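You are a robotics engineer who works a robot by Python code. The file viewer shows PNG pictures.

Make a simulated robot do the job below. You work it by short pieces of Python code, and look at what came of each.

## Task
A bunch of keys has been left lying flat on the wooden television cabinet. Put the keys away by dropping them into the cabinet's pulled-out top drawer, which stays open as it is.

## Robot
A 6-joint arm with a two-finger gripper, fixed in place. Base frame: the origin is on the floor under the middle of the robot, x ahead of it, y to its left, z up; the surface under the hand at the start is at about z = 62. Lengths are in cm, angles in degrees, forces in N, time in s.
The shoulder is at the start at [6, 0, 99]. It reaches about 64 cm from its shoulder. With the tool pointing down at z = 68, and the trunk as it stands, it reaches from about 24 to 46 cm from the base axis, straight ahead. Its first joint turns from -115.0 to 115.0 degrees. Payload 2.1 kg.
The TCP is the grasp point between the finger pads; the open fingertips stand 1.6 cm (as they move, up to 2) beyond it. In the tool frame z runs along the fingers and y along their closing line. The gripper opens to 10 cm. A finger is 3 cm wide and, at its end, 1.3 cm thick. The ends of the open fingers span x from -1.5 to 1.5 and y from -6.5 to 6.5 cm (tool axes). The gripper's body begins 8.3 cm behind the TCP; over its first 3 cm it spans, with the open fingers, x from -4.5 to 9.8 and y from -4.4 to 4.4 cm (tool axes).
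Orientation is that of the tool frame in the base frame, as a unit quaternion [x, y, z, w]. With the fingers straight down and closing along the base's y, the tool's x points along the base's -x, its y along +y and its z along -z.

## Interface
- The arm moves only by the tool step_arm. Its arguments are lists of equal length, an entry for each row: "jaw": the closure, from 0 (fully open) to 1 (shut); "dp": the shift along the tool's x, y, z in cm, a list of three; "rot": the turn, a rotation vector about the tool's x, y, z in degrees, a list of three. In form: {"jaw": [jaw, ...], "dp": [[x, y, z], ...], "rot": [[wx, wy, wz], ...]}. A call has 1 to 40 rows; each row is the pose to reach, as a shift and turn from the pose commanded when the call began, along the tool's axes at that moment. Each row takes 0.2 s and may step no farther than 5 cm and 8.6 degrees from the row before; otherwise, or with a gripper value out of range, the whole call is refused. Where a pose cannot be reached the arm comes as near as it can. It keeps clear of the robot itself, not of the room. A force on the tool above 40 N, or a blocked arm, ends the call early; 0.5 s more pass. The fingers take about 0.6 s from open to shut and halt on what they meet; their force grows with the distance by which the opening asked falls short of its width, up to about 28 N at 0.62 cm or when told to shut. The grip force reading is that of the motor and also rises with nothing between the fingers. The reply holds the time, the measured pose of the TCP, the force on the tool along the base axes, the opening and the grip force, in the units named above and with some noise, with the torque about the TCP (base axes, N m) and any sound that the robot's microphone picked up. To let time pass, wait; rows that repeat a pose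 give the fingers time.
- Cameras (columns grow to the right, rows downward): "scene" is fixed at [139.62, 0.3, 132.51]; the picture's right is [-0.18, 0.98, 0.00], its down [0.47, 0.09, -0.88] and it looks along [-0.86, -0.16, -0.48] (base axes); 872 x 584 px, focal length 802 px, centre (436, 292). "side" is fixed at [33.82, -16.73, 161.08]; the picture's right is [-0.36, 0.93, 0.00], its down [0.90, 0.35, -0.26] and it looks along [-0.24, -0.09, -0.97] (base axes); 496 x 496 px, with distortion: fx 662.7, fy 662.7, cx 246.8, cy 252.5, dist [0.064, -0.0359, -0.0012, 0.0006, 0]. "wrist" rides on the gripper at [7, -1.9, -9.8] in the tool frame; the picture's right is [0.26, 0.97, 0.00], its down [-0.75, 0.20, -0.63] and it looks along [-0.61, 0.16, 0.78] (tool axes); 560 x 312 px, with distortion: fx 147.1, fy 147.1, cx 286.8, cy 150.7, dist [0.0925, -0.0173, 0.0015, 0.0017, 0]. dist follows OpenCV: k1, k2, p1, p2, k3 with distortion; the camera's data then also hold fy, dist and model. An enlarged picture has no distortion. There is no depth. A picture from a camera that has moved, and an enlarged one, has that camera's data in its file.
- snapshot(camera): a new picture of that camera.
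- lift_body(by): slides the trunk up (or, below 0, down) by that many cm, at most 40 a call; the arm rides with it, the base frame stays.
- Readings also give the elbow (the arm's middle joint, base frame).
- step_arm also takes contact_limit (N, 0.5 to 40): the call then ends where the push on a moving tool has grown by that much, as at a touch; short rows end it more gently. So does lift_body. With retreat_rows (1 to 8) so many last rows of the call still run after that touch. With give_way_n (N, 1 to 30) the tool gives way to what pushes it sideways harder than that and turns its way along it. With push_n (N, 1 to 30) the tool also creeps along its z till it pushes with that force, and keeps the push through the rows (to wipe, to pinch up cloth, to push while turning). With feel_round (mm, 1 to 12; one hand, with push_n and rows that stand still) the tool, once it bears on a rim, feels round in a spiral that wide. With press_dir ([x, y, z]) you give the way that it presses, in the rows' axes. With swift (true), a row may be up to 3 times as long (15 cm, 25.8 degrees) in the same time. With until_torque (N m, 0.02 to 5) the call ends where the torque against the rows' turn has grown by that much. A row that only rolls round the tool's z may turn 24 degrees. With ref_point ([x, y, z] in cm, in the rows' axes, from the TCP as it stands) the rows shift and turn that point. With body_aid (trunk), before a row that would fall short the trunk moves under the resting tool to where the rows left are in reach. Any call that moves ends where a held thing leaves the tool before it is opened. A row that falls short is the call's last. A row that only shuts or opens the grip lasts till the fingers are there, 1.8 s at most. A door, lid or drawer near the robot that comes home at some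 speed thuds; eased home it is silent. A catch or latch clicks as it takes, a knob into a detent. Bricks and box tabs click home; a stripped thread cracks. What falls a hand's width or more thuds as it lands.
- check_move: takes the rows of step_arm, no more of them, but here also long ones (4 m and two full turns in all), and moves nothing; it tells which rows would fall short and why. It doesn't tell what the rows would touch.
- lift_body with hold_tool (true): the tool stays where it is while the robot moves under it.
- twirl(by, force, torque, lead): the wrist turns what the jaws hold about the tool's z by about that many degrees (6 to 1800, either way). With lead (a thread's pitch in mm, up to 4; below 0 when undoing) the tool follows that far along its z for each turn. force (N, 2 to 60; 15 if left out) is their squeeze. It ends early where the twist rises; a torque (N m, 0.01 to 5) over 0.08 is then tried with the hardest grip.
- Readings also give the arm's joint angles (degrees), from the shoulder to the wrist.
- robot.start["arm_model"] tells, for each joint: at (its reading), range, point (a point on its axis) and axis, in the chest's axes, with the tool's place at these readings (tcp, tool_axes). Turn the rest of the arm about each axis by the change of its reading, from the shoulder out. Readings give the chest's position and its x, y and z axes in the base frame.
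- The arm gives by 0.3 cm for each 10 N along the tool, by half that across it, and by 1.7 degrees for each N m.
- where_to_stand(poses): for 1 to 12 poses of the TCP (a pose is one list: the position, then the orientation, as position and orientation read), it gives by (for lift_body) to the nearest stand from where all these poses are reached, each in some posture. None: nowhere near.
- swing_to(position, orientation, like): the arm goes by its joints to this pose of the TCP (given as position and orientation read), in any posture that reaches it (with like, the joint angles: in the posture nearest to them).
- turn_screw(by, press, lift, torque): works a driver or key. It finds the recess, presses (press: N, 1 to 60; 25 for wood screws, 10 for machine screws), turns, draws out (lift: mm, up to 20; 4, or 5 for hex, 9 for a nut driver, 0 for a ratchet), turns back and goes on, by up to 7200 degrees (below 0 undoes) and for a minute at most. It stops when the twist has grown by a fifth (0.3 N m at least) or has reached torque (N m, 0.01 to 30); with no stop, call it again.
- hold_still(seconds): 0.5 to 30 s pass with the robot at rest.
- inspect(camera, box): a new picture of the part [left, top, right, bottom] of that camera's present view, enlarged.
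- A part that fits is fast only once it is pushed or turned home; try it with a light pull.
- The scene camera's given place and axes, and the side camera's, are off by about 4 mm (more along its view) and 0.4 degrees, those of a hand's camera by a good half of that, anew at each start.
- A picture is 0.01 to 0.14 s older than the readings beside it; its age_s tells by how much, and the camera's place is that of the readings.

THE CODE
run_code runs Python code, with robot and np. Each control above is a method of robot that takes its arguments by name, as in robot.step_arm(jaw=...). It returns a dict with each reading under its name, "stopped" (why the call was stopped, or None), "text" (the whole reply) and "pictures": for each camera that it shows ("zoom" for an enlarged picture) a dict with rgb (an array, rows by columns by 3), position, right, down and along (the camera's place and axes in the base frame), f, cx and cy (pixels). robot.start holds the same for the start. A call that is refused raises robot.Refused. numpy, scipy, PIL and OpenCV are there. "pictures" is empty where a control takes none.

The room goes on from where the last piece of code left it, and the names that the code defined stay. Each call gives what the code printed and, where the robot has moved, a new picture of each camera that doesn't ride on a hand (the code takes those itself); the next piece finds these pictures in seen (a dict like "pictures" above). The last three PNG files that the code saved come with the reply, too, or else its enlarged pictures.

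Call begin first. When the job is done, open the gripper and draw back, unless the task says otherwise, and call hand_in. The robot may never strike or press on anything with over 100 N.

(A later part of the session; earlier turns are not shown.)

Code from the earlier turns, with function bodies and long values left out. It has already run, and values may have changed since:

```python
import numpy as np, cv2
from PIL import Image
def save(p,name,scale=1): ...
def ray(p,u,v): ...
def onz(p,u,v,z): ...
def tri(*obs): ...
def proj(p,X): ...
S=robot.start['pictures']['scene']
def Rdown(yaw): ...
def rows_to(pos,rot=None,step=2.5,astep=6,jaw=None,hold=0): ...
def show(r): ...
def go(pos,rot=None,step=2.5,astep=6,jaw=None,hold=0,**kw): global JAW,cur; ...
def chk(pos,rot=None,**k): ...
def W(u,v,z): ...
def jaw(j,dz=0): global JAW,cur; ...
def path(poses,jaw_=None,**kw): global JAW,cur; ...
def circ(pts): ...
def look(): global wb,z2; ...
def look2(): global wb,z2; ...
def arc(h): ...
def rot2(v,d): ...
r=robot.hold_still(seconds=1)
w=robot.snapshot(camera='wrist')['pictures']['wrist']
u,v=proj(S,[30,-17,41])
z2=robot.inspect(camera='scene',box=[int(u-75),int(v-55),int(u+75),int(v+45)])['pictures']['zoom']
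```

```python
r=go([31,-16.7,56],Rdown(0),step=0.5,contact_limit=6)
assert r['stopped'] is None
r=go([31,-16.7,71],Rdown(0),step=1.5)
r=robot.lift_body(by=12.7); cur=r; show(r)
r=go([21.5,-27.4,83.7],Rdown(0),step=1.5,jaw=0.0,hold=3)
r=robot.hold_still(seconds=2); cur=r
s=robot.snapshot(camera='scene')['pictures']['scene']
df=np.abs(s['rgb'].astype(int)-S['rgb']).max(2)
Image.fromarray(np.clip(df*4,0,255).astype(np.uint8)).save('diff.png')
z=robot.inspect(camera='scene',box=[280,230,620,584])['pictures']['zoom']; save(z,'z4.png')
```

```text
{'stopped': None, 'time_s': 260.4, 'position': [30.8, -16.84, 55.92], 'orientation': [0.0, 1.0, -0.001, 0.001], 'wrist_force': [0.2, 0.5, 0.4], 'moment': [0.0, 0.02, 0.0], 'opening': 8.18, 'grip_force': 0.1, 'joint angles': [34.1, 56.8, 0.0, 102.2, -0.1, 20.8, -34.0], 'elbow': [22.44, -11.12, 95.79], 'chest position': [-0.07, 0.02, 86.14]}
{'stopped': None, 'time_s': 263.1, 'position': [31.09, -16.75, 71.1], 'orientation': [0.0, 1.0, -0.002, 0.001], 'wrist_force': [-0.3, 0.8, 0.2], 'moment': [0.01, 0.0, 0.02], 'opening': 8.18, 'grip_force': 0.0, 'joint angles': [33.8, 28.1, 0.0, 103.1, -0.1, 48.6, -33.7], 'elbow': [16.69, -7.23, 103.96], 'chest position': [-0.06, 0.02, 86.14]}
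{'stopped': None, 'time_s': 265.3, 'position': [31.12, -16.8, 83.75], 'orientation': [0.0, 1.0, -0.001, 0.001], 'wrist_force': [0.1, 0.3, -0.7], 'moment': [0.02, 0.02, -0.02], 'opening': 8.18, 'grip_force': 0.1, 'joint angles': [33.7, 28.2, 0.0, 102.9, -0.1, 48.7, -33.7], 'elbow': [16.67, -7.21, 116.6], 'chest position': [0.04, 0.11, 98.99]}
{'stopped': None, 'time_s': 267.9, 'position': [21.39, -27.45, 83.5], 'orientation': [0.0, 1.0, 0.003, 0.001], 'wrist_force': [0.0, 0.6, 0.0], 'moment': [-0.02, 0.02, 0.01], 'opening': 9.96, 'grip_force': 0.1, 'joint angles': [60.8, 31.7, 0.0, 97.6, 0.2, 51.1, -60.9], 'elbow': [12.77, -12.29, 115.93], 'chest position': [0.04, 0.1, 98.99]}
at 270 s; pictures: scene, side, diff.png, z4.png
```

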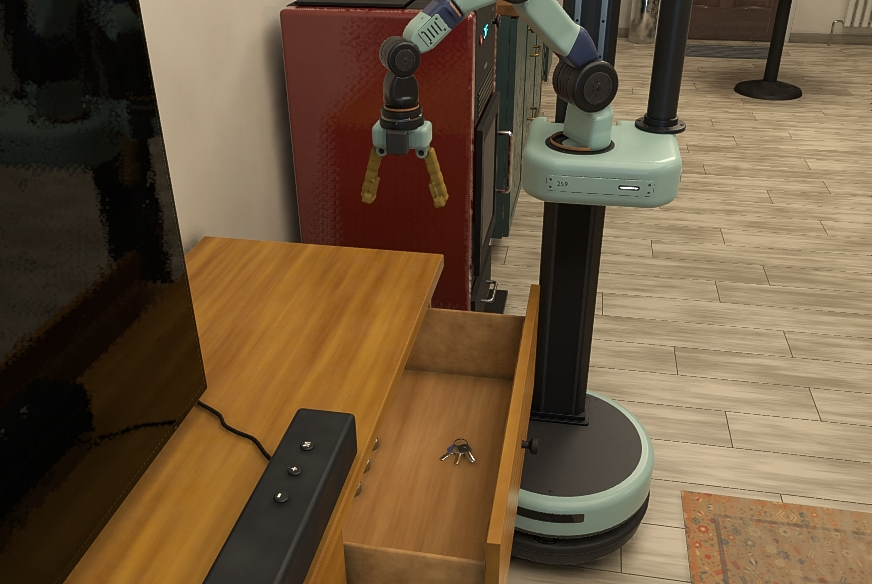

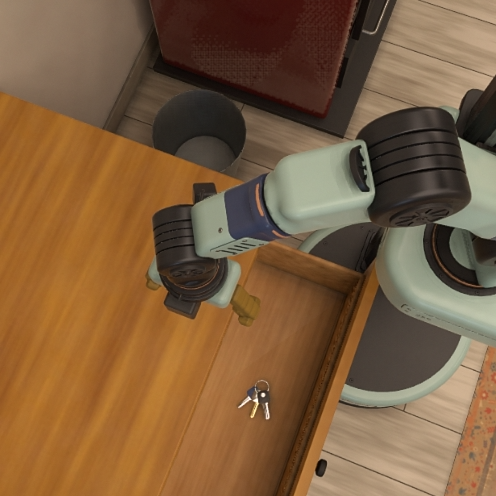

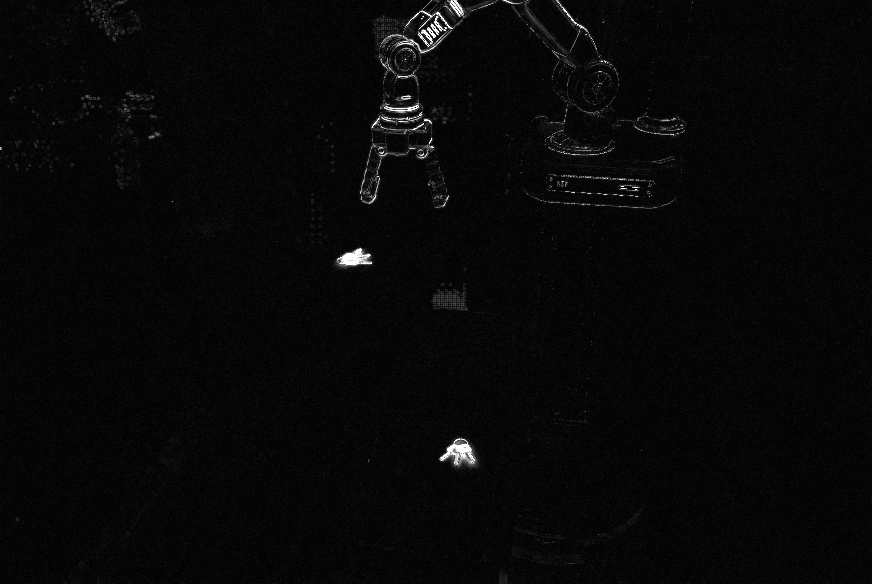

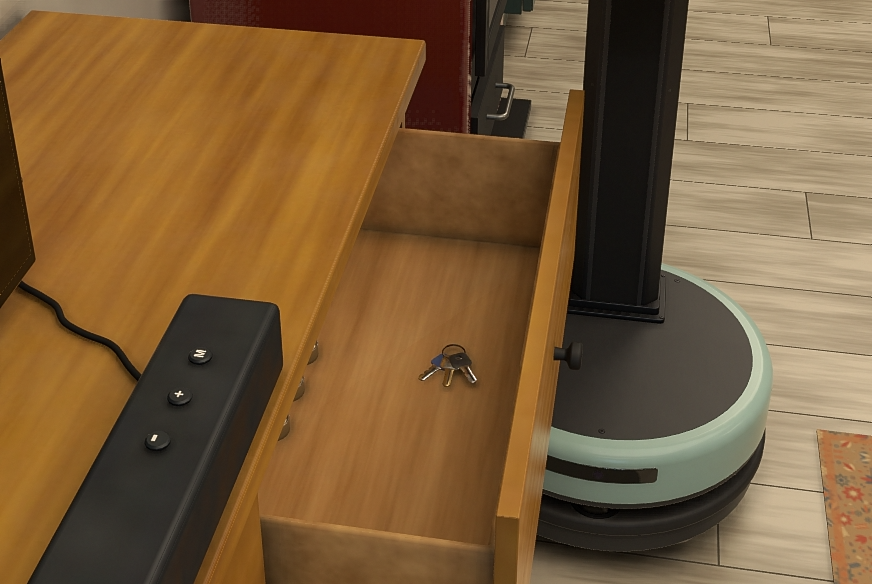

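Request:
hand_in()

```text
Handed in.
```

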